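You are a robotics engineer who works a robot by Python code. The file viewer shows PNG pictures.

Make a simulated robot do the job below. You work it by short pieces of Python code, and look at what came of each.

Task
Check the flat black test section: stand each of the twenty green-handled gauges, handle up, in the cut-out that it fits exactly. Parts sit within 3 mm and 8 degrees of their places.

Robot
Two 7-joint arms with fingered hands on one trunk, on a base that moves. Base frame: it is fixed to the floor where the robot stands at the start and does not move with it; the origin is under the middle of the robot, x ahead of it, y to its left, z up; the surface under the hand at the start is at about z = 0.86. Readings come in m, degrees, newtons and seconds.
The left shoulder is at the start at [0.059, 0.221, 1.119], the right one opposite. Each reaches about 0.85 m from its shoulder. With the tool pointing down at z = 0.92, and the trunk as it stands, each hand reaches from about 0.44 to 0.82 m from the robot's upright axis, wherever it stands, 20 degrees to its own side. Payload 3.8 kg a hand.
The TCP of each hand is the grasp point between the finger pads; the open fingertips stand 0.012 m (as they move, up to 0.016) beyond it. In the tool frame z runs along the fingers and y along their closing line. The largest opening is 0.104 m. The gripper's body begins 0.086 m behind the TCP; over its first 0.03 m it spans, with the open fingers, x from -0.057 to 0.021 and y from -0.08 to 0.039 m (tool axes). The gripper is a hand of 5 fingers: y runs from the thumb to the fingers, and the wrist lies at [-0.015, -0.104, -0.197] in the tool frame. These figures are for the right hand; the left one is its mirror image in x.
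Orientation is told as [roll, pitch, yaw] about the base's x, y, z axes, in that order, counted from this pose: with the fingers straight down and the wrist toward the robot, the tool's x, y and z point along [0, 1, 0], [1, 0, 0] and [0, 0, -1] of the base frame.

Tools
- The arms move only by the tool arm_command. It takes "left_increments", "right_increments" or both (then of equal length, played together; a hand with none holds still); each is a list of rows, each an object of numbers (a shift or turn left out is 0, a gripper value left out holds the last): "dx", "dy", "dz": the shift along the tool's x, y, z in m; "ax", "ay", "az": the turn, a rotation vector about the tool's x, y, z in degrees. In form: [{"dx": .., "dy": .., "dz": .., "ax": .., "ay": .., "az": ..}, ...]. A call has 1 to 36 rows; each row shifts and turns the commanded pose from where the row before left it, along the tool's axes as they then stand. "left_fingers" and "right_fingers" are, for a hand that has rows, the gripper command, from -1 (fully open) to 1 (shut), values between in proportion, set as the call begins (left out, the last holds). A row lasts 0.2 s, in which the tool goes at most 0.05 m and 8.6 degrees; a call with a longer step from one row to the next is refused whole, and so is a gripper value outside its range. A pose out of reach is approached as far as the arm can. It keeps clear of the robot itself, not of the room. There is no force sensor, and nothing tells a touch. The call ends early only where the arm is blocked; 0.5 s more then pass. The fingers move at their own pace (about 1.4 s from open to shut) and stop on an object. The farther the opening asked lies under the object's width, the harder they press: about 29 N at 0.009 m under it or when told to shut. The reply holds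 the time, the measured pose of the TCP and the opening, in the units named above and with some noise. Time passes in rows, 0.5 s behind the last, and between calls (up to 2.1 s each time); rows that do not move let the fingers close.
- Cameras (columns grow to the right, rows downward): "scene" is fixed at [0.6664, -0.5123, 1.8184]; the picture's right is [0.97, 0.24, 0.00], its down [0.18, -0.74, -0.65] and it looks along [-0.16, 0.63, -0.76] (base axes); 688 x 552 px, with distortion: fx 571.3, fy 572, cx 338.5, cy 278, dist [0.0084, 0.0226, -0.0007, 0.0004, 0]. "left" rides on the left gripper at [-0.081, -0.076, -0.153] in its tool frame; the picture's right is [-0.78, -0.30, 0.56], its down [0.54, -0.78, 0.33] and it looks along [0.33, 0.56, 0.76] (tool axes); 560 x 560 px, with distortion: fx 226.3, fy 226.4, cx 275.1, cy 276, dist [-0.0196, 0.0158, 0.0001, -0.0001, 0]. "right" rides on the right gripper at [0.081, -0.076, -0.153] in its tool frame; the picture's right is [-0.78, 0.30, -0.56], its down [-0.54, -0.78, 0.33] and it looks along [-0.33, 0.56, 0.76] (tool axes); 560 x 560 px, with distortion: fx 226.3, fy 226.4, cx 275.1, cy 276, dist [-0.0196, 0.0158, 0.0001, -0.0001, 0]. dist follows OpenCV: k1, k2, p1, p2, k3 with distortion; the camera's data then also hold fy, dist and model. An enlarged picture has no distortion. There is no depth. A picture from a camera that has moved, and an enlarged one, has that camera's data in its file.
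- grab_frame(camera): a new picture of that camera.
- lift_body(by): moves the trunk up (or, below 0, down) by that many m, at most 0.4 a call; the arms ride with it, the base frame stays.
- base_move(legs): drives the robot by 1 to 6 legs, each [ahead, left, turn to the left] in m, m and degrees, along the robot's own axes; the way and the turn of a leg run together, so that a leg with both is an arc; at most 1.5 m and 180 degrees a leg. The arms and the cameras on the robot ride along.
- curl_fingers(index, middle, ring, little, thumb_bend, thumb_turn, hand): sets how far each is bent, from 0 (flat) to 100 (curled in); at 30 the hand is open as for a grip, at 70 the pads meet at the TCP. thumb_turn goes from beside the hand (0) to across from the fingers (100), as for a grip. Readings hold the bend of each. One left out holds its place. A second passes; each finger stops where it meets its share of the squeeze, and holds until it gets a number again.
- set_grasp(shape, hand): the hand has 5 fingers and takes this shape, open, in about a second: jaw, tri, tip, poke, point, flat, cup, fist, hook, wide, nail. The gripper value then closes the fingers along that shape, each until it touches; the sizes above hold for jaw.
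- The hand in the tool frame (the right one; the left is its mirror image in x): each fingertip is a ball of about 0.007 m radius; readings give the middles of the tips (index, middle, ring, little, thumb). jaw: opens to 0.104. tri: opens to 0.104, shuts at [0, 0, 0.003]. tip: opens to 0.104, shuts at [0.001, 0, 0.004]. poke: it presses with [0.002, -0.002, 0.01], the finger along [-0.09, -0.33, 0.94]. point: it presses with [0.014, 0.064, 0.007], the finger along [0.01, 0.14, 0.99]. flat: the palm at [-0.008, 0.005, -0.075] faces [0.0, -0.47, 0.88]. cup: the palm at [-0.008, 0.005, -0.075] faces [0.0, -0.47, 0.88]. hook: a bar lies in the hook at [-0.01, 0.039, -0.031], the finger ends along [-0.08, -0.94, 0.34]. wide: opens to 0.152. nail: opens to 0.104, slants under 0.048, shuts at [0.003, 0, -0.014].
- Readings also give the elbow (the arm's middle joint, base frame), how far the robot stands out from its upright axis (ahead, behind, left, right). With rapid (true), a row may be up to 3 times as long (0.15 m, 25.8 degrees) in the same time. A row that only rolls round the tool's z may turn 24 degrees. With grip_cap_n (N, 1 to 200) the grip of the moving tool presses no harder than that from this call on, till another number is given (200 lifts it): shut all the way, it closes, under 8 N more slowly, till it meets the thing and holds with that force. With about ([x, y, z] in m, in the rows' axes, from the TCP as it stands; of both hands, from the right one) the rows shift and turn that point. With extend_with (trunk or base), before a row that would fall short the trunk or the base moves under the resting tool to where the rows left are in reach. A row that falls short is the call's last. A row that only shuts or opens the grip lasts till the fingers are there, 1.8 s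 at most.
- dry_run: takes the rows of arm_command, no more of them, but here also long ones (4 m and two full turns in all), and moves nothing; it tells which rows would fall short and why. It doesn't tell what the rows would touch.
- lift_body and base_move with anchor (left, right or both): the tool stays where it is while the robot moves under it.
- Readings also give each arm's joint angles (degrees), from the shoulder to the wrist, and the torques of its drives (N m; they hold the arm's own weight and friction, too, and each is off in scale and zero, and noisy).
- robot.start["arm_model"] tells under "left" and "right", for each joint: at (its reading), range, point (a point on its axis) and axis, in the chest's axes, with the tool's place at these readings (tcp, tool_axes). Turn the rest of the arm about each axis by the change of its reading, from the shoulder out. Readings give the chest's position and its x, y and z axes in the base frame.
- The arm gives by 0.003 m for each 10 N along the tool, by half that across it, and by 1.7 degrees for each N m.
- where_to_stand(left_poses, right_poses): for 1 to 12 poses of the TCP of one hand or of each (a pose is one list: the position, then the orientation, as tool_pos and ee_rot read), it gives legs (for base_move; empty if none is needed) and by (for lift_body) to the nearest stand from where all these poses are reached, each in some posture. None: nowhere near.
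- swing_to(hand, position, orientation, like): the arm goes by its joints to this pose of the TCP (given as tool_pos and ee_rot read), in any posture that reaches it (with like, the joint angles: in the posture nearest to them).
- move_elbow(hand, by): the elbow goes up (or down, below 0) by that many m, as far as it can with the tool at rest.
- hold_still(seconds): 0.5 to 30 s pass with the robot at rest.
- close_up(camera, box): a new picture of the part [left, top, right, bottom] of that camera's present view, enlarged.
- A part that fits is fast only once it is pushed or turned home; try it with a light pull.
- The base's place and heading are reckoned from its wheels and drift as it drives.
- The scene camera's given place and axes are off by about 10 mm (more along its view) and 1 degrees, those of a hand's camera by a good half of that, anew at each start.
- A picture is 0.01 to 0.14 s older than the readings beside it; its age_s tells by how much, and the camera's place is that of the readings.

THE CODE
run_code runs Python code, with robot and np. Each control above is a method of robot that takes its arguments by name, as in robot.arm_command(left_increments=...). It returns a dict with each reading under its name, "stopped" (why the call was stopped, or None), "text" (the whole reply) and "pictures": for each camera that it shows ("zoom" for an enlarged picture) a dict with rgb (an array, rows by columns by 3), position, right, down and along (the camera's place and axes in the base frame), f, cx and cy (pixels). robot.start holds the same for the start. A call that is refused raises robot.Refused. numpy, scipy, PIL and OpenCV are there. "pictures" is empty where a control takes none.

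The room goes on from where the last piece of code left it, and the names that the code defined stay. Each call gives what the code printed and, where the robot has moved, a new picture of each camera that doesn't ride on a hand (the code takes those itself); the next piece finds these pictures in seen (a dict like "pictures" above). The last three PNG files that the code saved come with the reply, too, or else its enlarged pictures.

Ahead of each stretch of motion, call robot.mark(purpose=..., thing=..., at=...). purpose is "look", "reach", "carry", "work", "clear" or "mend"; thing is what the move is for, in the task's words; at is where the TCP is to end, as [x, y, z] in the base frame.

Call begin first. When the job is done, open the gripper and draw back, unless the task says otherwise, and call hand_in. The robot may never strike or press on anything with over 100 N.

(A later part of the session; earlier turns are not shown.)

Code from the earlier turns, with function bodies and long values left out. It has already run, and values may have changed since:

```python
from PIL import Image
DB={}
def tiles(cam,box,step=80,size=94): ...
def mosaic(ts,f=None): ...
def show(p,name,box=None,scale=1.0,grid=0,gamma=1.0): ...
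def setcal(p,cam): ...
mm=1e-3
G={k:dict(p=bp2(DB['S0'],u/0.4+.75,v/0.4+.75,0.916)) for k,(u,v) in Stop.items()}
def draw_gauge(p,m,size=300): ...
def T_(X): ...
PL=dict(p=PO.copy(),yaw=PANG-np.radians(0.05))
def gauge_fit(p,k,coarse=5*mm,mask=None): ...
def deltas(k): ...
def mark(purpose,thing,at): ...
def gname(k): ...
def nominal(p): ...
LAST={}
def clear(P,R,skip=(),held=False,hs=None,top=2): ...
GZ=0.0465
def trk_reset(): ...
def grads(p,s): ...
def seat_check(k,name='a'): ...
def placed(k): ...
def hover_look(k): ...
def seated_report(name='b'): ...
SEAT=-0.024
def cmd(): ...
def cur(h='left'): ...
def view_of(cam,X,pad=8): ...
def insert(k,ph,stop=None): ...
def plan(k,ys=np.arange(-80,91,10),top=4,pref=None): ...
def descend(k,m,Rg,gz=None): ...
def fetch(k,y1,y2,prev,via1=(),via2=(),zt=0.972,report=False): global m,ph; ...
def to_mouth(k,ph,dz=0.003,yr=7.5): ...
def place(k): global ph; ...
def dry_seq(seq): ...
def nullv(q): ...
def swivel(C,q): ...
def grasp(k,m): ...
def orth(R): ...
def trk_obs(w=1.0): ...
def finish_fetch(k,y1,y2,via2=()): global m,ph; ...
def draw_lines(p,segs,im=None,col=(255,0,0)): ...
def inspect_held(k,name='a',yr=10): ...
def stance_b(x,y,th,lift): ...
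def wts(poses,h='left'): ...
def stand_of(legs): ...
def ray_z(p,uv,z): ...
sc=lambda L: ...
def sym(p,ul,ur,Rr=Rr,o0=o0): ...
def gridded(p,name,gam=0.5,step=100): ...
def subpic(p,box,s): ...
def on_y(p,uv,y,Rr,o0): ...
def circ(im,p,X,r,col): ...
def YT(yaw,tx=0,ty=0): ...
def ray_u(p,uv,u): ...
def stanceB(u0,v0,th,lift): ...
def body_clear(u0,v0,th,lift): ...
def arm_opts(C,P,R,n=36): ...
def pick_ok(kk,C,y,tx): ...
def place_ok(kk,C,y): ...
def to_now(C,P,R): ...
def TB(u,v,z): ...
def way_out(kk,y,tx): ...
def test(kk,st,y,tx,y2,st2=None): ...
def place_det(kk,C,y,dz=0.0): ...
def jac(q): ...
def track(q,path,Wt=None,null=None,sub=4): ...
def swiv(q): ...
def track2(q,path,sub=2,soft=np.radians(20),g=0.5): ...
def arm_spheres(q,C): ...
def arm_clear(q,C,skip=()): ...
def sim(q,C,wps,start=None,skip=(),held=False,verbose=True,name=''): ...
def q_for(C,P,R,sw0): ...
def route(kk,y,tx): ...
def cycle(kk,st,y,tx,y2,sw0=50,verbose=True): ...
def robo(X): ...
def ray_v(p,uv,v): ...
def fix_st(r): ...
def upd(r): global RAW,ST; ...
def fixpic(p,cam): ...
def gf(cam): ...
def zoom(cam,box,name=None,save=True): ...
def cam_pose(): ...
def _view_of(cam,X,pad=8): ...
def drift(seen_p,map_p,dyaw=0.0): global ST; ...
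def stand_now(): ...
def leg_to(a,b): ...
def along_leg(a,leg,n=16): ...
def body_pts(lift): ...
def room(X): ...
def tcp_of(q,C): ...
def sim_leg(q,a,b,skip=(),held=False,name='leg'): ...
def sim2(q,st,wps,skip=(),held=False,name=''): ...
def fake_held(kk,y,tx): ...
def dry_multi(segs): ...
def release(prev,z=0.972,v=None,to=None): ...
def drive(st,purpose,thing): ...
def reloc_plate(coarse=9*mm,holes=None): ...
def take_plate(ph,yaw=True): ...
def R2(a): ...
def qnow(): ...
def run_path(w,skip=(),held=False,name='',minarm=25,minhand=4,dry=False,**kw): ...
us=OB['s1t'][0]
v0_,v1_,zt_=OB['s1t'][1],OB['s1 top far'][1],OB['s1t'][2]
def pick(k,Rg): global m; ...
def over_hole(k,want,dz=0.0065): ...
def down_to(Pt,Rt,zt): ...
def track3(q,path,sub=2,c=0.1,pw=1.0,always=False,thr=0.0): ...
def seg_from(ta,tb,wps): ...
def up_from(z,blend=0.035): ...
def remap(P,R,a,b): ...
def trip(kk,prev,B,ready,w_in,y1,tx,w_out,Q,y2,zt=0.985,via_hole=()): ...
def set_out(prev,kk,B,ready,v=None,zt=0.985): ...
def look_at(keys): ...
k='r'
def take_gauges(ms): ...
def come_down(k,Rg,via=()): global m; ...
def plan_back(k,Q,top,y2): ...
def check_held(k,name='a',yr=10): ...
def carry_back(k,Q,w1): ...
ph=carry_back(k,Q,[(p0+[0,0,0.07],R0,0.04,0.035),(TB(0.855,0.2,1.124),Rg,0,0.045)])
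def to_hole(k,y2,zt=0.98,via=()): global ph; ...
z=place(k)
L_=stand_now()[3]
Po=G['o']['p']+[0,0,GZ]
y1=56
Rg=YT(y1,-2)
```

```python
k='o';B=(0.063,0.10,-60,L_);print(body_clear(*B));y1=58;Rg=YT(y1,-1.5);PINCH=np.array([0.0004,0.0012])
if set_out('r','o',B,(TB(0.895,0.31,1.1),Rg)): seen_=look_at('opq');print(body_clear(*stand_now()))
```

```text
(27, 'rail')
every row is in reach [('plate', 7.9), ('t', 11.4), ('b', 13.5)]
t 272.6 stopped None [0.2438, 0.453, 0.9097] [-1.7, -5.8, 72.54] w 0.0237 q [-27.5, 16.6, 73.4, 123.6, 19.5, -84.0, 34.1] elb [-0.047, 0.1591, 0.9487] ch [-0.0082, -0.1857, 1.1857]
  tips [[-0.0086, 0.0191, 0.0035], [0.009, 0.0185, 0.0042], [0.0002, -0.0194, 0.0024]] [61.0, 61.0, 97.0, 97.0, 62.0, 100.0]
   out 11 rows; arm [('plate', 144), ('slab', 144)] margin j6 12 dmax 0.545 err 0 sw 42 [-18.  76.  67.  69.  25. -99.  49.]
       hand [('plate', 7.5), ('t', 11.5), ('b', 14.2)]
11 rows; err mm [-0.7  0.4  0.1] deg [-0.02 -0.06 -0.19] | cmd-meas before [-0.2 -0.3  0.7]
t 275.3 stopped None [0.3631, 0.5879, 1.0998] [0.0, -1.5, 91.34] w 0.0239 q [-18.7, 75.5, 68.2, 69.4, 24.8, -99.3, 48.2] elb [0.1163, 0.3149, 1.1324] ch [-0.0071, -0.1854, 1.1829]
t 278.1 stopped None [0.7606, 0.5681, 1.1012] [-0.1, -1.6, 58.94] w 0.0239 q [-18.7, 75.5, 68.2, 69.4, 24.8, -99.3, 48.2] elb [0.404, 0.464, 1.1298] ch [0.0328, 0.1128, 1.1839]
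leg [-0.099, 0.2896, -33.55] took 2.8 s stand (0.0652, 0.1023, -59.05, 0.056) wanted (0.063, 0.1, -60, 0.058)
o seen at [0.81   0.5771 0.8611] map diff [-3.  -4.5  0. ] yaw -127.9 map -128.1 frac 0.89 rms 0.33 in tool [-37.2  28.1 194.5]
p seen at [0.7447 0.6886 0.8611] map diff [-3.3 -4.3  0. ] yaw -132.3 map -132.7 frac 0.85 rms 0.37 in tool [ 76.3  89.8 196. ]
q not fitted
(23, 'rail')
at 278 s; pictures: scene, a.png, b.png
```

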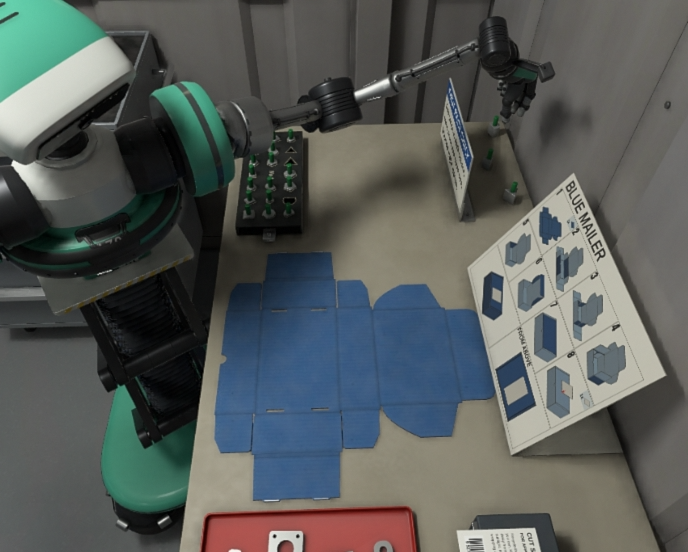

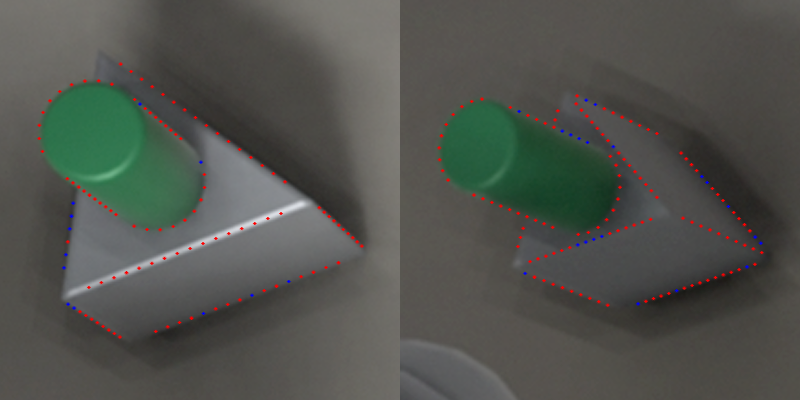

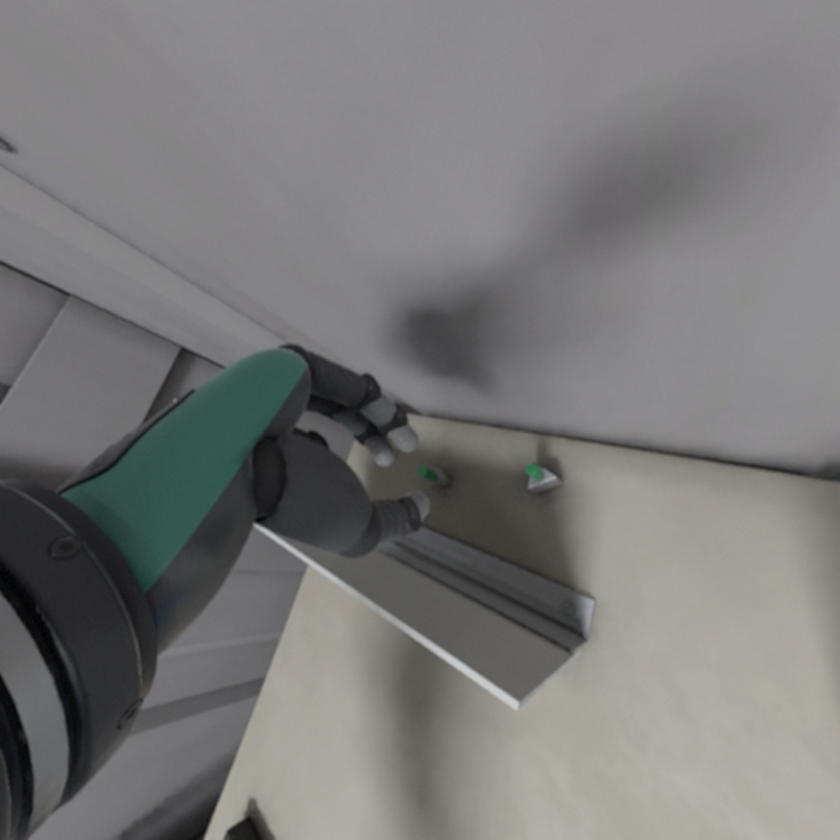

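```python
take_gauges(seen_);print(body_clear(*stand_now()))
pw=setcal(mosaic(tiles('left',[150,250,480,490]),f=700),'left');DB['Ltop']=pw
segs=[((us,v0_,-0.03),(us,v0_,zt_)),((us,v0_,zt_),(us,v1_,zt_)),((us,v1_,-0.03),(us,v1_,zt_)),((us,v0_,-0.03),(us+0.04,v0_,-0.03)),((0.6311,-0.35,-0.0301),(0.6311,0.24,-0.0301))]
im=(255*(pw['rgb']/255.)**0.65).astype(np.uint8).copy();Image.fromarray(draw_lines(pw,segs,im)).save('c.png')
come_down('o',Rg)
```

```text
drift mended: mm [3.2 4.4] deg -0.00 | stand (0.0695, 0.1057, -59.05, 0.056)
(19, 'rail')
at grasp [('wall', 11.7), ('sign1', 29.3), ('table', 36.1)] every row is in reach
   down 8 rows; arm [('sign1', 56), ('wall', 137)] margin j6 17 dmax 0.581 err 0 sw 68 [-19.  77.  38.  53.  40. -72.  62.]
       hand [('wall', 11.7), ('sign1', 41.6), ('sign2', 65.9)]
8 rows; err mm [-1.6  1.6  0.3] deg [0.09 0.23 0.04] | cmd-meas before [-0.  0.  0.]
t 280.2 stopped None [0.8104, 0.583, 0.9422] [0.3, -1.5, 58.04] w 0.0239 q [-18.5, 76.2, 39.6, 54.0, 38.4, -73.7, 60.8] elb [0.4161, 0.4646, 1.1227] ch [0.0355, 0.1175, 1.1832]
o seen at [0.8132 0.5818 0.8611] map diff [0.2 0.3 0. ] yaw -128.0 map -128.1 frac 0.93 rms 0.31 in tool [-2.   0.2 34.3]
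arm at grasp:    4 rows; arm [('sign1', 26), ('wall', 137)] margin j6 43 dmax 0.585 err 0 sw 72 [-16.  77.  30.  51.  42. -68.  64.]
at 280 s; pictures: scene, c.png, a.png, b.png
```

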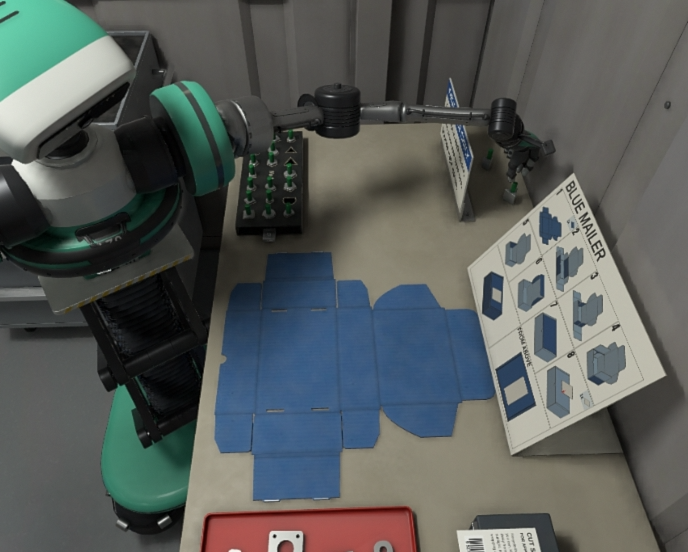

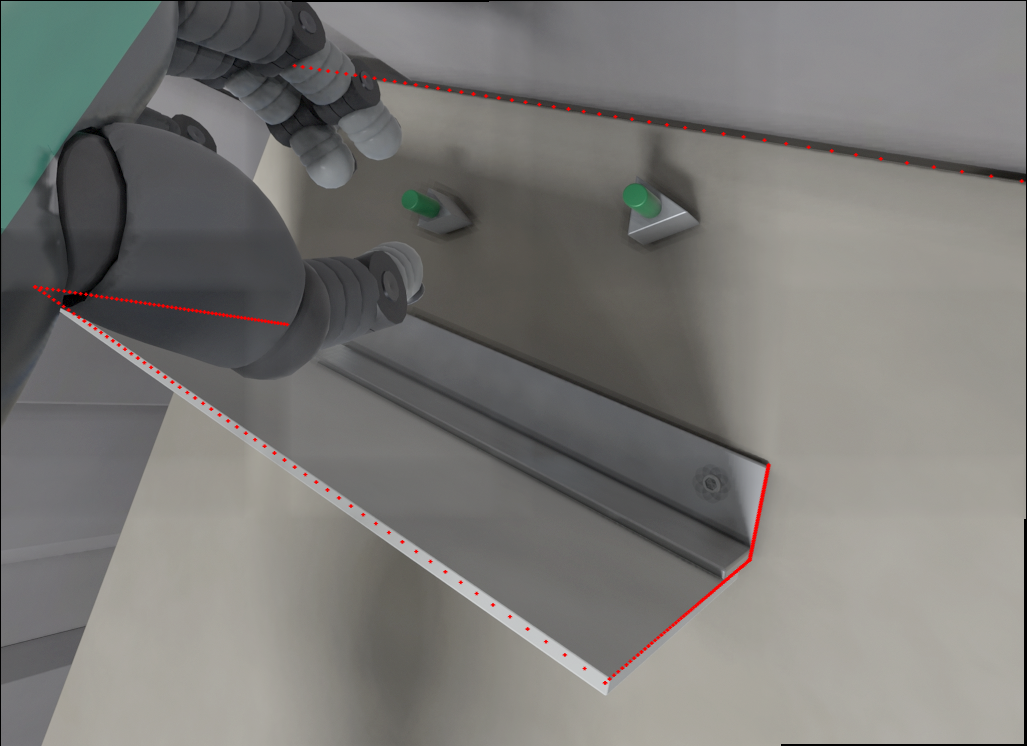

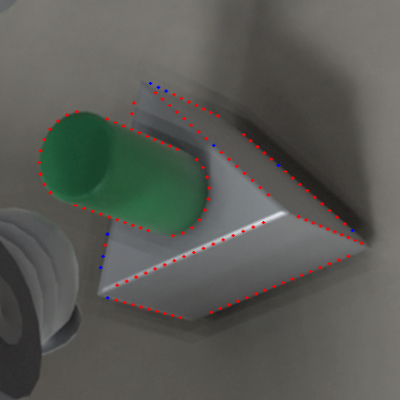

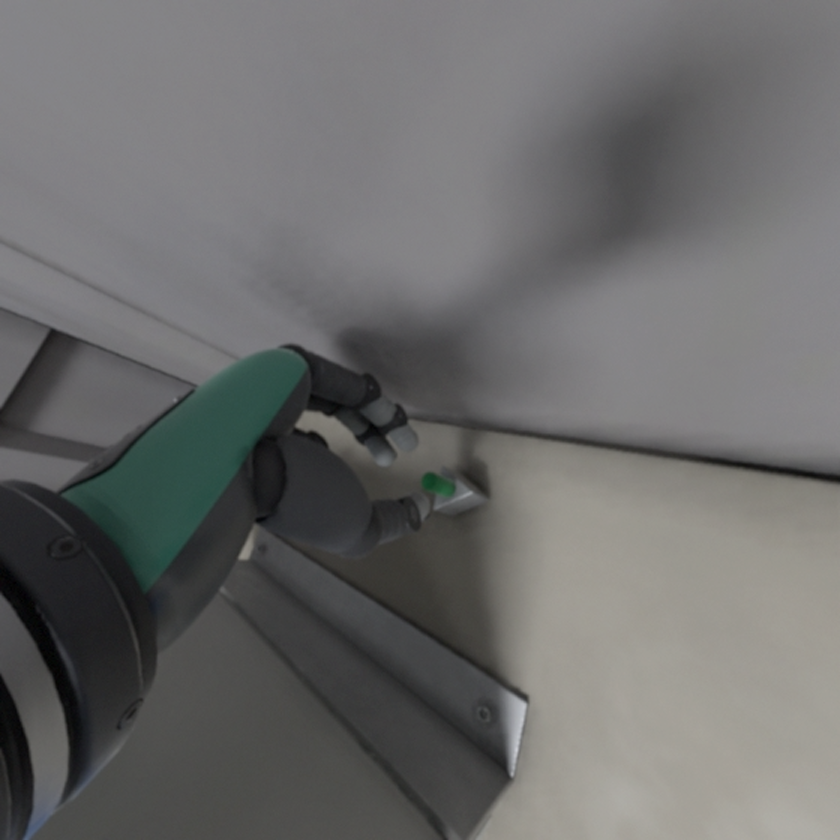

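```python
ok=pick('o',Rg)
if ok: Q=(-0.06,-0.04,-32,L_);w1=plan_back('o',Q,[(TB(0.89,0.31,1.124),YT(35,-2),0,0.045)],-8)
```

```text
4 rows; err mm [-0.1  0.5 -1. ] deg [-0.3  -0.35 -0.02] | cmd-meas before [ 0.5 -0.6 -0.2]
t 281.4 stopped None [0.8135, 0.5816, 0.9066] [-0.6, -1.5, 57.94] w 0.0239 q [-16.0, 75.5, 31.9, 52.0, 40.2, -68.7, 63.7] elb [0.4136, 0.4612, 1.1152] ch [0.0355, 0.1176, 1.1832]
o seen at [0.813  0.5817 0.8611] map diff [-0.1  0.1  0. ] yaw -128.1 map -128.1 frac 0.91 rms 0.28 in tool [ 0.4  0.7 -1.1]
t 283.1 stopped None [0.8132, 0.5819, 0.9064] [-0.5, -1.5, 57.94] w 0.0045 q [-16.0, 75.5, 31.8, 52.0, 40.2, -68.6, 63.7] elb [0.4136, 0.4612, 1.1152] ch [0.0354, 0.1176, 1.1832]
  tips [[-0.0093, 0.0081, 0.0054], [0.009, 0.0086, 0.0038], [-0.0004, -0.0093, 0.0025]] [68.0, 68.0, 98.0, 99.0, 68.0, 100.0]
coarse top 0.97 [0.8 2. ] score 0.815 yaw 0.0 tilt [0.3 0.5]
held o dx [ 0.11 -0.13 -0.26  0.06 -0.08  0.  ] sd [0.23 0.12 0.17 0.08 0.33 0.41] n [(78, 80)] med 0.39
in tool: bottom [ 0.8  1.2 45.3] grip pt [0.5 2.6 1.3] axis deg [-0.4  1.9]
moved by [0.7 1.6 0. ] yaw -0.3
lean in hand 1.9
tool at hole [0.4101 0.4595 0.9417] [-0.4 -2.3 -7.7] seated clearance [('f', 5.3), ('plate', 9.4), ('m', 14.4)]
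   lift 9 rows; arm [('sign1', 33), ('wall', 138)] margin j6 20 dmax 0.584 err 0 sw 34 [-18.  73.  74.  74.  33. -95.  26.]
       hand [('wall', 11.6), ('sign1', 28.6), ('sign2', 67.4)]
   leg [0.0133, -0.1961, 27.05] body (19, 'rail') [('sign1', 21.7), ('wall', 62.3), ('arm:c', 133)] hand ends at [0.572 0.525 1.121] yaw 63
   to hole 14 rows; arm [('slab', 112), ('g', 112)] margin j6 11 dmax 0.525 err 0 sw 20 [ -19.   32.   89.   97.   67. -101.  -48.]
       hand [('plate', 4.9), ('m', 13.9), ('f', 16.2)]
every row is in reach
at 283 s; pictures: scene, b.png
```

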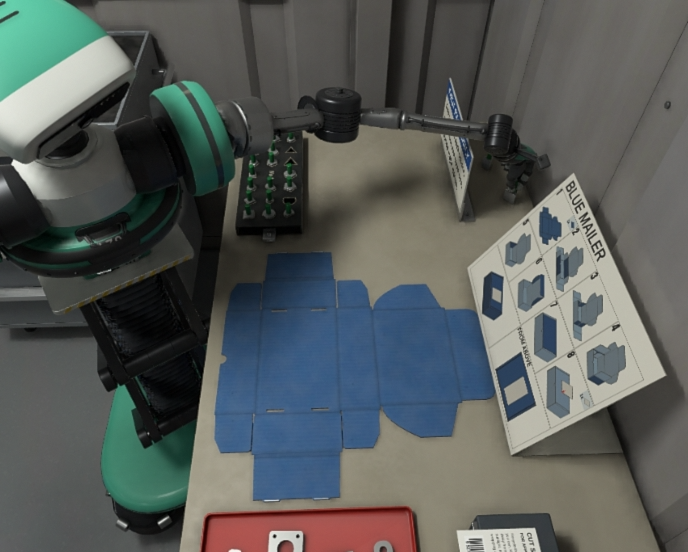

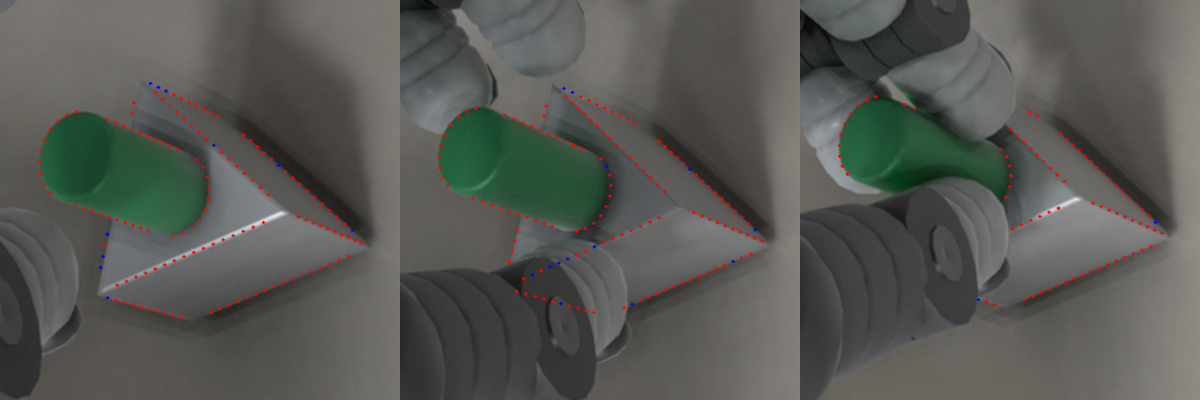

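```python
ph=carry_back(k,Q,w1)
```

```text
lift 9 rows; arm [('sign1', 33), ('wall', 138)] margin j6 20 dmax 0.584 err 0 sw 34 [-18.  73.  74.  74.  33. -95.  26.]
       hand [('wall', 11.6), ('sign1', 28.6), ('sign2', 67.4)]
9 rows; err mm [ 0.3  1.3 -0.8] deg [-0.01 -0.05 -0.02] | cmd-meas before [ 0.3 -0.5  0.8]
t 285.6 stopped None [0.7668, 0.5512, 1.1233] [-0.0, -2.1, 34.94] w 0.0032 q [-17.1, 72.8, 73.7, 74.1, 32.4, -94.9, 26.3] elb [0.4006, 0.4723, 1.1253] ch [0.0357, 0.1195, 1.187]
on the leg [('sign1', 23.8), ('wall', 61.1), ('sign2', 183.6)]
coarse top 0.97 [0.3 0.3] score 0.783 yaw 0.0 tilt [ 1.  -0.2]
held o dx [ 0.53  0.29  0.64  0.07 -0.54  0.37] sd [0.25 0.12 0.15 0.1  0.39 0.49] n [(77, 82)] med 0.13
in tool: bottom [ 1.2  0.7 45.4] grip pt [0.2 2.8 1.4] axis deg [-1.4  2.7]
slip in hand mm [ 0.4 -0.2 -0.4] deg [ 0.3  1.  -0.6] [[-0.0092, 0.0083, 0.0044], [0.0093, 0.0086, 0.0028], [-0.0004, -0.0093, 0.0025]] [68.0, 69.0, 100.0, 100.0, 68.0, 100.0]
t 288.0 stopped None [0.4027, 0.6616, 1.123] [0.1, -2.0, 62.34] w 0.0038 q [-17.1, 72.8, 73.7, 74.1, 32.3, -95.0, 26.2] elb [0.1159, 0.4273, 1.1229] ch [-0.0494, -0.0549, 1.1842]
leg [0.0133, -0.1961, 27.05] took 2.4 s stand (-0.0597, -0.041, -31.55, 0.058) wanted (-0.06, -0.04, -32, 0.058)
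[[-0.0088, 0.0069, 0.004], [0.0081, 0.0097, 0.0031], [-0.0004, -0.0093, 0.0025]]
plate [ 0.05 -0.04  0.31  0.64  2.1  -0.15] 134 rms 0.18 frac 1.00 ['A1', 'A2', 'A3', 'B1', 'C1', 'C2']
at 288 s; pictures: scene, b.png, c.png
```

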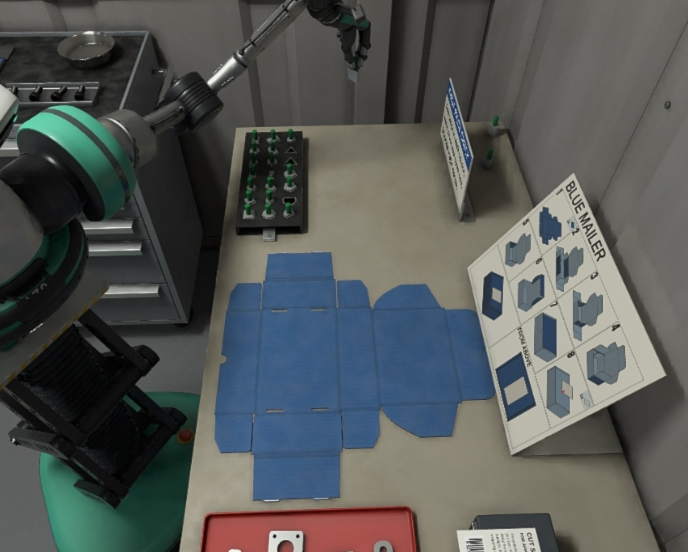

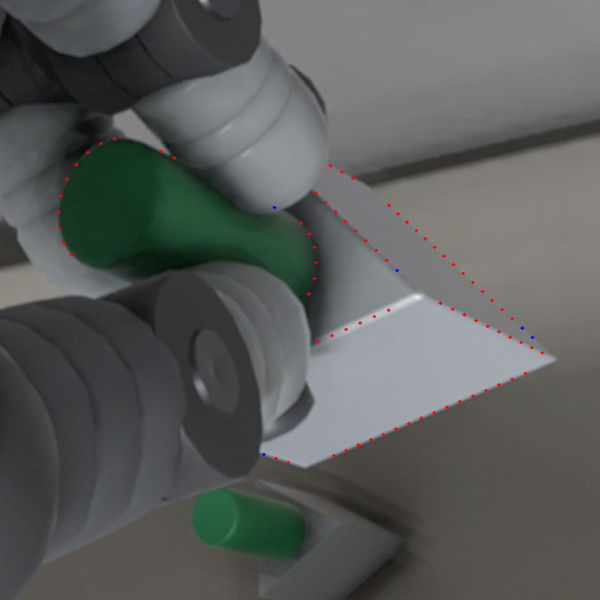

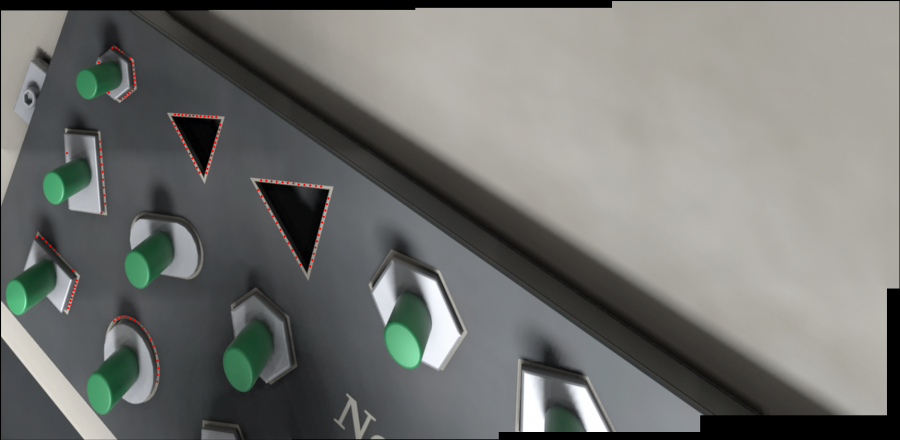

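```python
take_plate(ph,yaw=True)
to_hole('o',-8,via=[(TB(0.5,0.5,1.03),YT(25,-2),0.06,0.045)])
```

```text
drift mended: mm [-0.1 -2.1] deg -0.31 | stand (-0.0633, -0.0405, -31.86, 0.058)
tool at hole [0.4102 0.4598 0.9413] [-1.4 -2.7 -8.3] seated clearance [('f', 5.8), ('plate', 8.9), ('m', 14.5)]
every row is in reach
   to hole 14 rows; arm [('g', 112), ('slab', 112)] margin j6 11 dmax 0.525 err 0 sw 20 [ -20.   33.   90.   95.   68. -102.  -48.]
       hand [('plate', 4.9), ('m', 13.9), ('f', 16.2)]
15 rows; err mm [0.1 0.6 0.5] deg [ 0.04 -0.12  0.04] | cmd-meas before [ 0. -0.  0.]
t 291.0 stopped None [0.2633, 0.5581, 0.9421] [-1.3, -2.8, -8.17] w 0.005 q [-27.0, 33.0, 89.1, 94.6, 73.6, -96.2, -47.0] elb [-0.0196, 0.357, 0.9884] ch [-0.0525, -0.0576, 1.1852]
[[-0.0088, 0.0069, 0.004], [0.0081, 0.0097, 0.0031], [-0.0008, -0.009, 0.0018]] [70.0, 69.0, 100.0, 100.0, 68.0, 100.0]
plate [ 0.05 -0.03 -0.01 -0.55  0.43  0.05] 153 0.2 ['A1', 'A2', 'A3', 'A4', 'A5', 'B1', 'B2', 'B3', 'B5']
coarse top 0.98 [0.7 0.4] score 0.825 yaw 0.0 tilt [1.4 2. ]
held o dx [-0.04 -0.82  0.15 -0.71 -0.17  0.69] sd [0.21 0.28 0.17 0.41 0.26 0.57] n [(77, 79)] med 0.73
  rel: bottom mm [ 0.04 -1.45  7.62] tilt deg [0.55 2.07] yaw 0.18
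scene shift [-0.52  0.08  0.31]
held o dx [ 0.16 -0.2   0.03 -0.26 -0.19  0.24] sd [0.14 0.15 0.16 0.08 0.08 0.08] n [(77, 79), (71, 73)] med 0.8
  rel: bottom mm [-0.06 -1.52  7.85] tilt deg [0.36 1.9 ] yaw 0.2
in tool: bottom [-0.6  0.2 44.4] grip pt [-0.2  2.3  0.5] axis deg [0.6 2.8]
slip in hand mm [-1.8 -0.5 -0.9] deg [ 0.2 -1.9 -0.2]
at 291 s; pictures: scene, a.png
```

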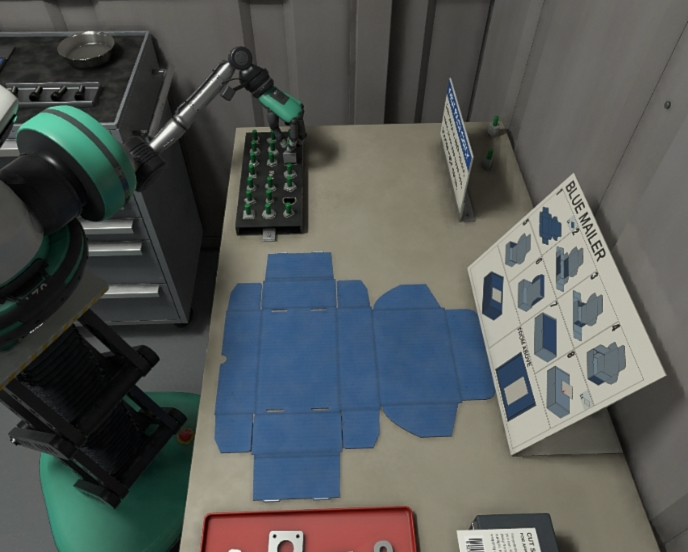

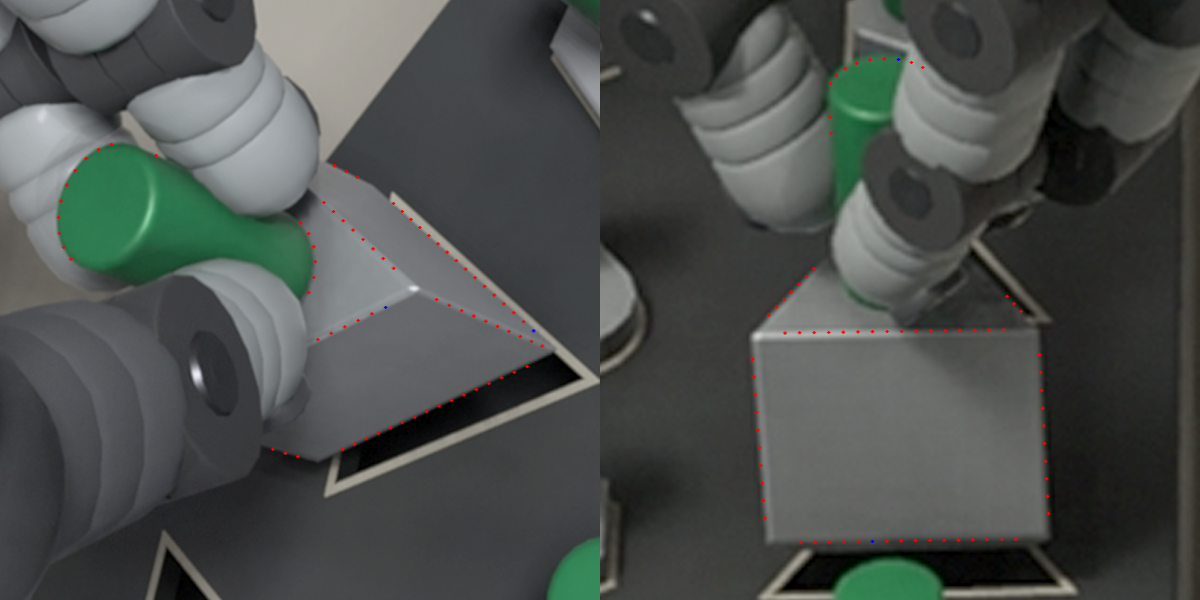

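```python
z=place(k)
print(z)
```

```text
3 rows; err mm [-0.3  0.1 -0.2] deg [-0.09  0.25  0.21] | cmd-meas before [ 0.  -0.2 -0.2]
t 292.0 stopped None [0.263, 0.5581, 0.9367] [0.4, -2.5, -8.27] w 0.005 q [-27.0, 31.6, 88.6, 96.2, 72.5, -94.9, -47.8] elb [-0.0252, 0.3486, 0.9851] ch [-0.0526, -0.0576, 1.1852]
[[-0.0088, 0.0069, 0.004], [0.0081, 0.0097, 0.0031], [-0.0008, -0.009, 0.0018]] [70.0, 69.0, 100.0, 100.0, 68.0, 100.0]
plate [ 0.01 -0.05  0.   -0.22  0.69  0.25] 157 0.16 ['A1', 'A2', 'A3', 'A4', 'A5', 'B1', 'B2', 'B3', 'B5']
coarse top 0.98 [0.3 0.4] score 0.843 yaw 0.0 tilt [1.5 1.5]
held o dx [ 1.17 -1.2  -0.04  0.01 -0.1   0.04] sd [0.21 0.3  0.18 0.46 0.3  0.6 ] n [(76, 80)] med 0.64
  rel: bottom mm [-0.78 -0.33  2.61] tilt deg [0.37 0.35] yaw 0.17
scene shift [-0.19  0.36  0.5 ]
held o dx [ 0.08 -0.04  0.11 -0.07 -0.11  0.07] sd [0.14 0.14 0.17 0.08 0.08 0.08] n [(78, 80), (66, 69)] med 0.66
  rel: bottom mm [-0.82 -0.37  2.68] tilt deg [0.34 0.26] yaw 0.28
in tool: bottom [-0.7  0.2 44.3] grip pt [-0.2  2.4  0.4] axis deg [0.7 2.8]
slip in hand mm [-0.1  0.1 -0.1] deg [ 0.  -0.2 -0.1]
7 rows; err mm [-0.5 -0.5  0.1] deg [-0.04 -0.38 -0.23] | cmd-meas before [ 0.2 -0.2  0.1]
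t 293.7 stopped None [0.2626, 0.5579, 0.9085] [0.8, -3.3, -8.77] w 0.0054 q [-26.1, 29.2, 86.5, 95.1, 71.8, -92.2, -51.2] elb [-0.0295, 0.3395, 0.9767] ch [-0.0527, -0.0577, 1.1853]
[[-0.0088, 0.0069, 0.004], [0.0081, 0.0097, 0.0031], [-0.0008, -0.009, 0.0018]] [70.0, 69.0, 100.0, 100.0, 68.0, 100.0]
depth by handle top: -24.7 mm (seat -24.0) score 0.89 | by arm -24.6 map only
-0.024749999999999994
at 294 s; pictures: scene, b.png, a.png
```

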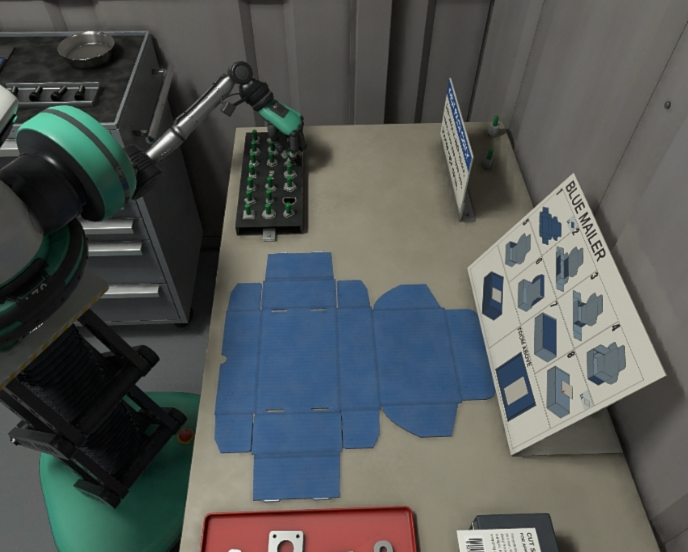

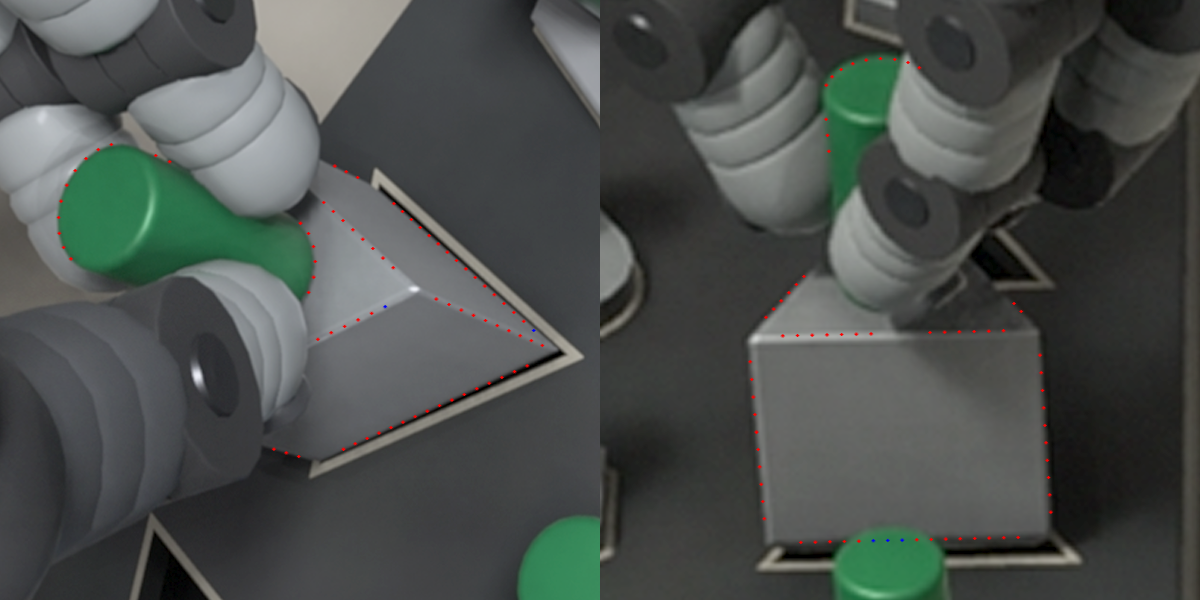

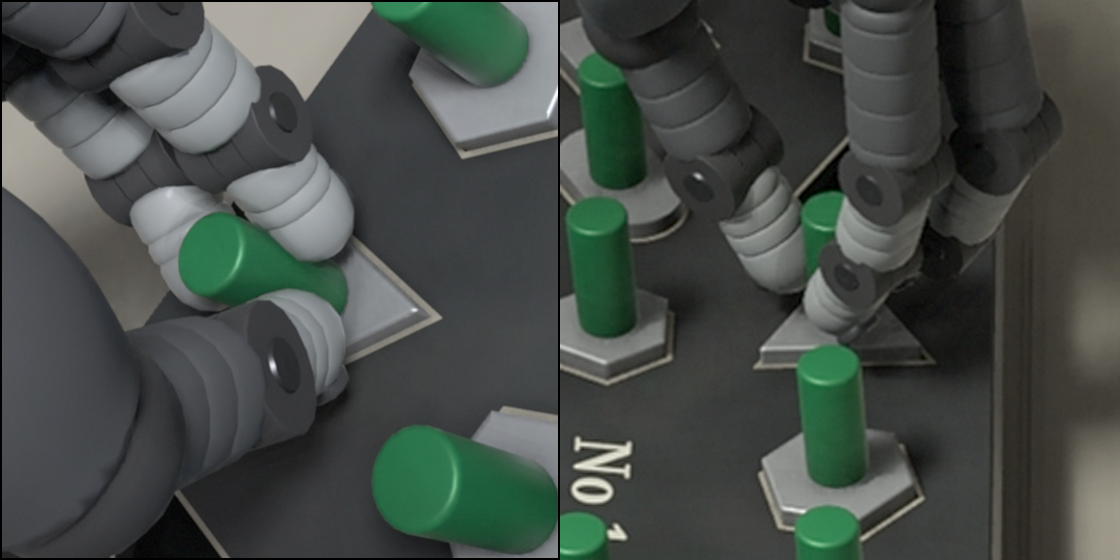

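```python
placed('o');take_plate(LAST['ph'],yaw=False);L_=stand_now()[3];WALLU=1.002-T_(PL['p'])[0]
Pp=G['p']['p']+[0,0,GZ];print(np.round(deltas('p')),[(y,tx,clear(Pp,YT(y,tx),skip=('p',),top=2)) for y in(74,78,82) for tx in(0,-1.5)])
y1=79;Rg=YT(y1,-1)
for B,Q,rd in (((0.064,0.18,-62,L_),(-0.06,0.0,-32,L_),(0.885,0.43,1.1)),((0.062,0.185,-58,L_),(-0.08,0.02,-32,L_),(0.885,0.43,1.1))):
    print(B,Q,rd)
    trip('p','o',B,(TB(*rd),YT(65,-1)),[(Pp+[0,0,0.085],Rg,0.04,0.04)],y1,-1,[(Pp+[0,0,0.085],Rg,0.04,0.035),(TB(rd[0],rd[1],1.124),YT(55,-2),0,0.04)],Q,y1-61)
```

```text
drift mended: mm [ 0.2 -0.7] deg -0.00 | stand (-0.0633, -0.0412, -31.86, 0.058)
[-61.  59.] [(74, 0, [('sign1', 14.2), ('table', 36.1)]), (74, -1.5, [('sign1', 11.5), ('table', 36.1)]), (78, 0, [('sign1', 17.6), ('wall', 29.3)]), (78, -1.5, [('sign1', 15.2), ('wall', 31.4)]), (82, 0, [('wall', 21.3), ('sign1', 21.5)]), (82, -1.5, [('sign1', 19.4), ('wall', 23.0)])]
(0.064, 0.18, -62, 0.058) (-0.06, 0.0, -32, 0.058) (0.885, 0.43, 1.1)
ready now at [0.521 0.587 1.1  ] yaw 95
   out 19 rows; arm [('cab', 101), ('g', 140)] margin j6 14 dmax 0.550 err 0 sw 39 [ -29.   74.   81.   67.   22. -101.   50.]
       hand [('f', 4.5), ('plate', 7.0), ('m', 13.2)]
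   leg [-0.0755, 0.2469, -30.14] body (28, 'rail') [('sign1', 34.0), ('wall', 76.0), ('arm:m', 142)] hand ends at [0.884 0.441 1.098] yaw 66
   in 10 rows; arm [('sign1', 26), ('wall', 140)] margin j6 15 dmax 0.590 err 0 sw 69 [-27.  74.  44.  48.  37. -79.  78.]
       hand [('sign1', 17.0), ('wall', 28.6), ('table', 36.3)]
   back 9 rows; arm [('sign1', 35), ('wall', 140)] margin j6 16 dmax 0.589 err 0 sw 36 [-30.  74.  85.  69.  24. -99.  40.]
       hand [('sign1', 17.0), ('wall', 28.6), ('q', 85.7)]
   leg [0.0476, -0.2159, 30.0] body (28, 'rail') [('sign1', 23.8), ('wall', 71.8), ('arm:m', 145)] hand ends at [0.526 0.627 1.124] yaw 85
   to hole 13 rows; arm [('cab', 61), ('slab', 139)] margin j6 16 dmax 0.535 err 0 sw 29 [-27.  27.  87. 108.  59. -88. -20.]
       hand [('plate', 4.9), ('o', 14.5), ('i', 16.1)]
   DRY every row is in reach
(0.062, 0.185, -58, 0.058) (-0.08, 0.02, -32, 0.058) (0.885, 0.43, 1.1)
ready now at [0.568 0.541 1.1  ] yaw 91
   out 18 rows; arm [('cab', 103), ('g', 134)] margin j6 16 dmax 0.554 err 0 sw 48 [-26.  79.  70.  65.  28. -99.  55.]
       hand [('f', 4.5), ('plate', 7.0), ('m', 13.2)]
   leg [-0.0717, 0.2508, -26.14] body (26, 'rail') [('sign1', 33.6), ('wall', 76.0), ('arm:m', 157)] hand ends at [0.884 0.441 1.097] yaw 66
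   in 10 rows; arm [('sign1', 31), ('wall', 140)] margin j6 17 dmax 0.594 err 0 sw 99 [-40.  89.  29.  46.  62. -71.  86.]
       hand [('sign1', 17.0), ('wall', 28.6), ('table', 36.3)]
   back 9 rows; arm [('sign1', 39), ('wall', 140)] margin j6 17 dmax 0.593 err 0 sw 43 [-25.  78.  74.  68.  29. -98.  44.]
       hand [('sign1', 17.0), ('wall', 28.6), ('q', 85.7)]
   leg [0.0164, -0.219, 26.0] body (26, 'rail') [('sign1', 23.8), ('wall', 71.8), ('arm:f', 158)] hand ends at [0.552 0.601 1.124] yaw 81
   to hole 13 rows; arm [('cab', 41), ('slab', 141)] margin j6 17 dmax 0.538 err 0 sw 29 [-26.  28.  83. 109.  57. -88. -16.]
       hand [('plate', 4.9), ('o', 14.5), ('i', 16.1)]
   DRY every row is in reach
at 294 s; pictures: scene
```

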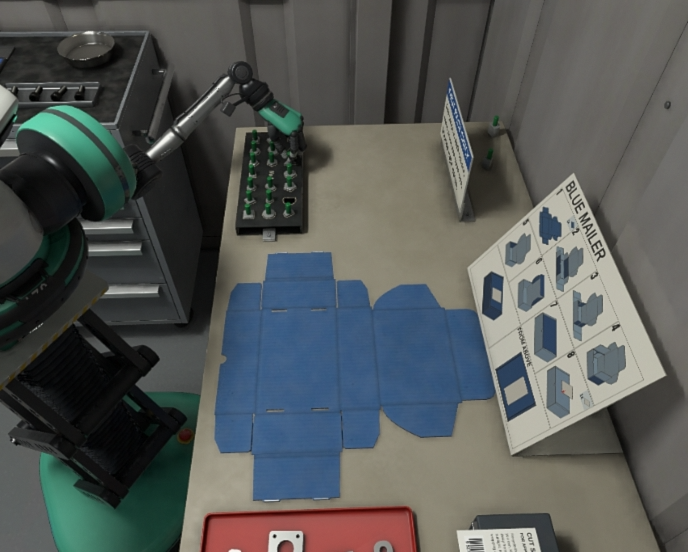

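```python
k='p';B=(0.061,0.175,-61,L_);print(body_clear(*B))
if set_out('o','p',B,(TB(0.885,0.43,1.1),YT(55,-1))): seen_=look_at('pq');print(body_clear(*stand_now()))
```

```text
(30, 'rail')
every row is in reach [('f', 4.5), ('plate', 7.0), ('m', 13.2)]
t 295.4 stopped None [0.2621, 0.5574, 0.9082] [0.7, -3.1, -8.77] w 0.0239 q [-26.0, 29.1, 86.4, 95.1, 71.7, -92.1, -51.2] elb [-0.0293, 0.3388, 0.9767] ch [-0.0525, -0.0584, 1.1852]
  tips [[-0.0088, 0.018, 0.0039], [0.0079, 0.0192, 0.0043], [0.0001, -0.0194, 0.0034]] [61.0, 61.0, 96.0, 96.0, 61.0, 100.0]
   out 17 rows; arm [('cab', 101), ('g', 140)] margin j6 17 dmax 0.548 err 0 sw 38 [-30.  72.  83.  68.  26. -96.  41.]
       hand [('f', 4.4), ('plate', 6.5), ('m', 12.9)]
17 rows; err mm [-0.2 -1.2 -0.1] deg [ 0.01 -0.14 -0.31] | cmd-meas before [0.6 0.1 0.6]
t 299.3 stopped None [0.344, 0.7081, 1.0995] [-0.1, -1.0, 83.73] w 0.0239 q [-28.9, 71.9, 82.3, 68.7, 25.4, -96.3, 40.2] elb [0.0966, 0.425, 1.1301] ch [-0.0526, -0.0583, 1.1857]
t 301.7 stopped None [0.7371, 0.6337, 1.1016] [-0.1, -1.1, 53.43] w 0.0239 q [-28.8, 71.9, 82.4, 68.7, 25.3, -96.4, 40.1] elb [0.3815, 0.5195, 1.1284] ch [0.0063, 0.1728, 1.1862]
leg [-0.0717, 0.2417, -29.14] took 2.4 s stand (0.0545, 0.169, -62.66, 0.058) wanted (0.061, 0.175, -61, 0.058)
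p seen at [0.7508 0.6896 0.8611] map diff [ 2.8 -3.3  0. ] yaw -130.9 map -132.7 frac 0.57 rms 0.47 in tool [ 22.9  49.4 194.1]
q not fitted
(38, 'rail')
at 302 s; pictures: scene, a.png, b.png
```

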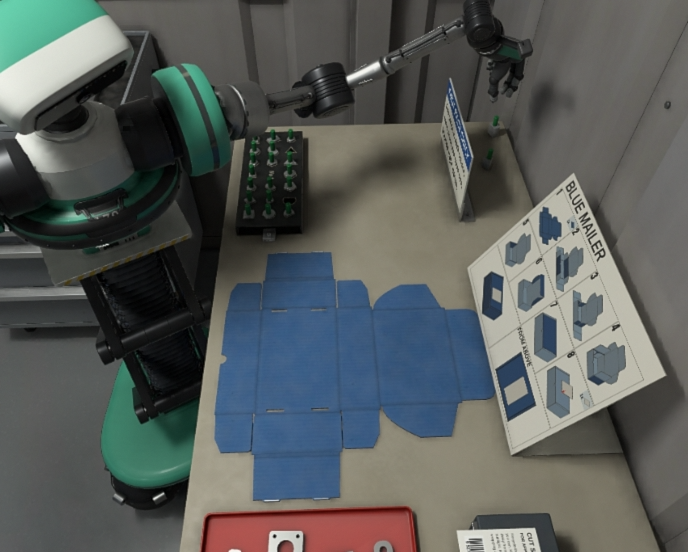

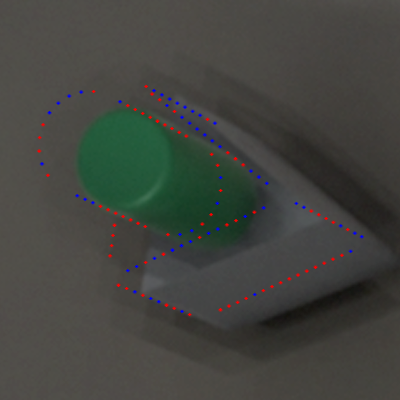

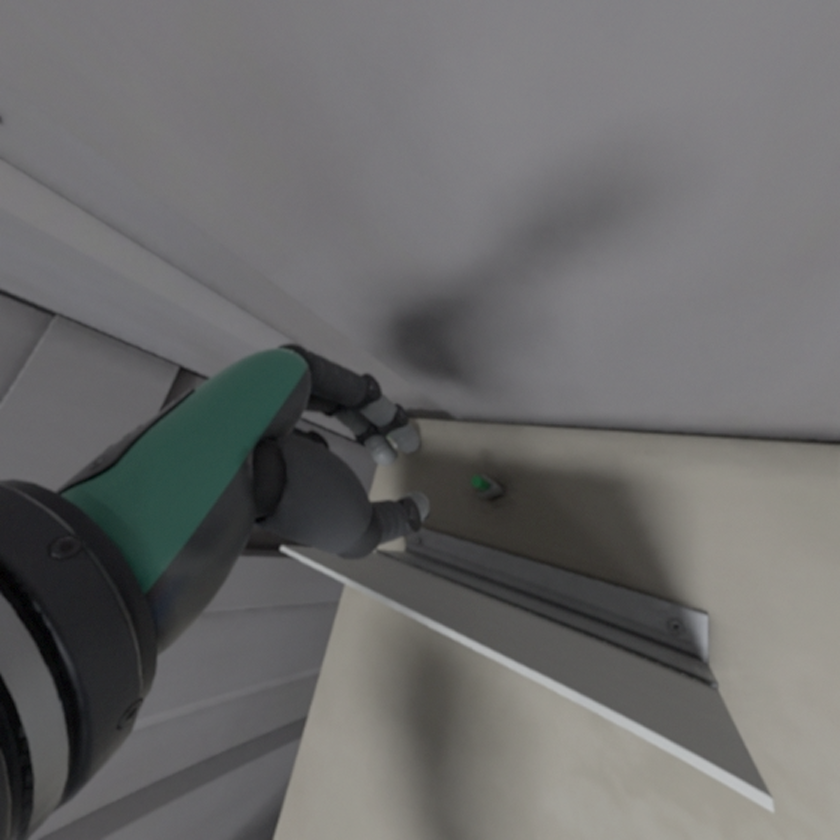

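```python
def look_at(keys,coarse=0.016):
    out={};ims=[]
    for kk in keys:
        pv=view_of('left',[G[kk]['p'],G[kk]['p']+[0,0,0.055]],pad=14);mk=gauge_fit(nominal(pv),kk,coarse=coarse)
        if mk is None: print(kk,'not fitted');continue
        print(kk,'map diff',((mk['t']-G[kk]['p'])/mm).round(1),'yaw %.1f map %.1f frac %.2f rms %.2f'%(np.degrees(mk['yaw']),np.degrees(G[kk]['yaw']),mk['frac'],mk['rms']));ims.append(draw_gauge(nominal(pv),mk,400))
        if mk['frac']>0.75: out[kk]=mk
    if ims: show(np.hstack(ims),'a')
    return out
def sign_overlay(box=(170,250,540,550),name='c'):
    pw=setcal(mosaic(tiles('left',box),f=620),'left');t,R=cur()
    segs=[((us,v0_,-0.03),(us,v0_,zt_)),((us,v0_,zt_),(us,v1_,zt_)),((us,v1_,-0.03),(us,v1_,zt_)),((us,v0_,-0.03),(us+0.04,v0_,-0.03)),((0.6311,-0.35,-0.0301),(0.6311,0.24,-0.0301)),((0.2,0.238,-0.0301),(0.6311,0.237,-0.0301))]
    im=(255*(pw['rgb']/255.)**0.65).astype(np.uint8).copy();Image.fromarray(draw_lines(pw,segs,im)).save(name+'.png');return pw
seen_=look_at('p')
if seen_: take_gauges(seen_);print(body_clear(*stand_now()));DB['Ltop2']=sign_overlay()
```

```text
p map diff [ 3.2 -8.4  0. ] yaw -132.8 map -132.7 frac 0.85 rms 0.41
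drift mended: mm [-3.2  8.4] deg -0.00 | stand (0.0538, 0.1779, -62.66, 0.058)
(38, 'rail')
at 302 s; pictures: a.png, c.png
```

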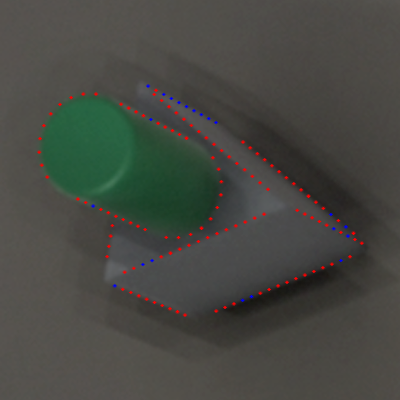

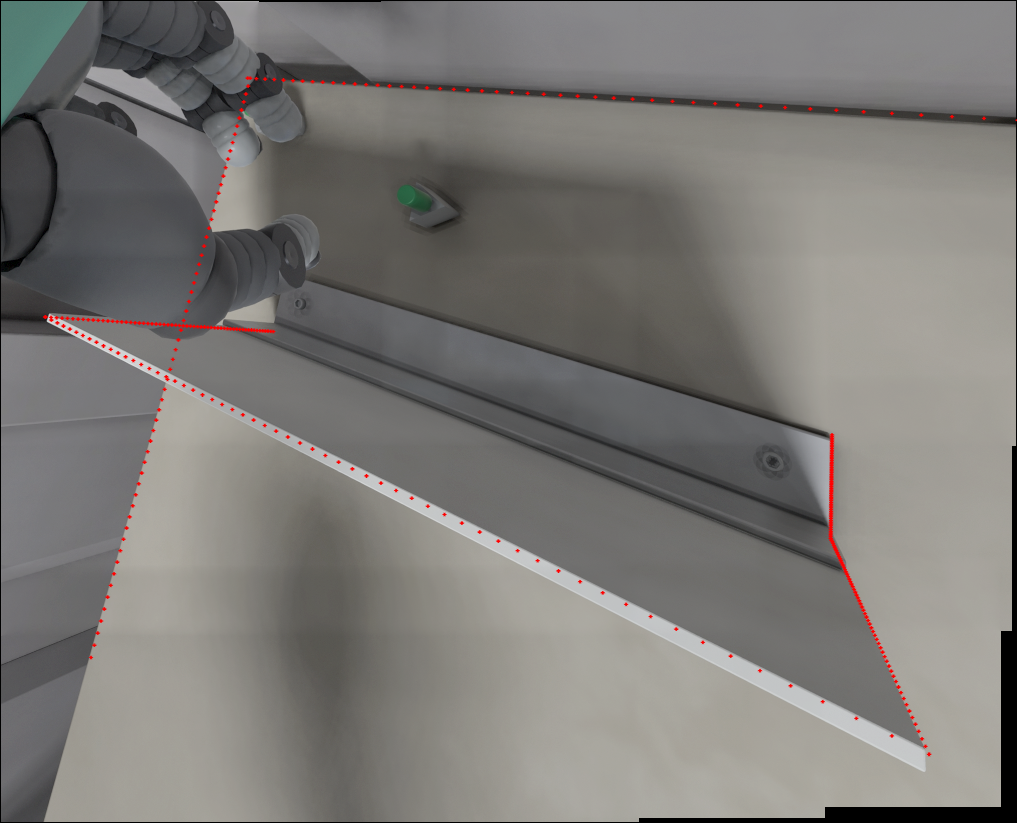

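```python
Rg=YT(79,-1);come_down('p',Rg)
```

```text
at grasp [('sign1', 16.8), ('wall', 28.8), ('table', 36.3)] every row is in reach
   down 8 rows; arm [('sign1', 57), ('wall', 141)] margin j6 19 dmax 0.596 err 0 sw 64 [-26.  76.  50.  45.  34. -80.  72.]
       hand [('wall', 28.8), ('sign1', 29.6), ('table', 70.3)]
8 rows; err mm [-0.7  2.8 -1.5] deg [-0.13  0.03 -0.23] | cmd-meas before [-0. -0. -0.]
t 303.8 stopped None [0.7464, 0.695, 0.94] [0.0, -0.8, 78.73] w 0.0239 q [-25.2, 74.8, 50.7, 45.2, 31.9, -80.7, 71.5] elb [0.3952, 0.5162, 1.1289] ch [0.0032, 0.1822, 1.1868]
p seen at [0.7477 0.6925 0.8611] map diff [-0.2 -0.4  0. ] yaw -133.1 map -132.7 frac 0.84 rms 0.35 in tool [-0.7 -2.4 32.5]
arm at grasp:    4 rows; arm [('sign1', 26), ('wall', 141)] margin j6 36 dmax 0.599 err 0 sw 68 [-22.  75.  41.  43.  36. -76.  75.]
at 304 s; pictures: scene, a.png, b.png
```

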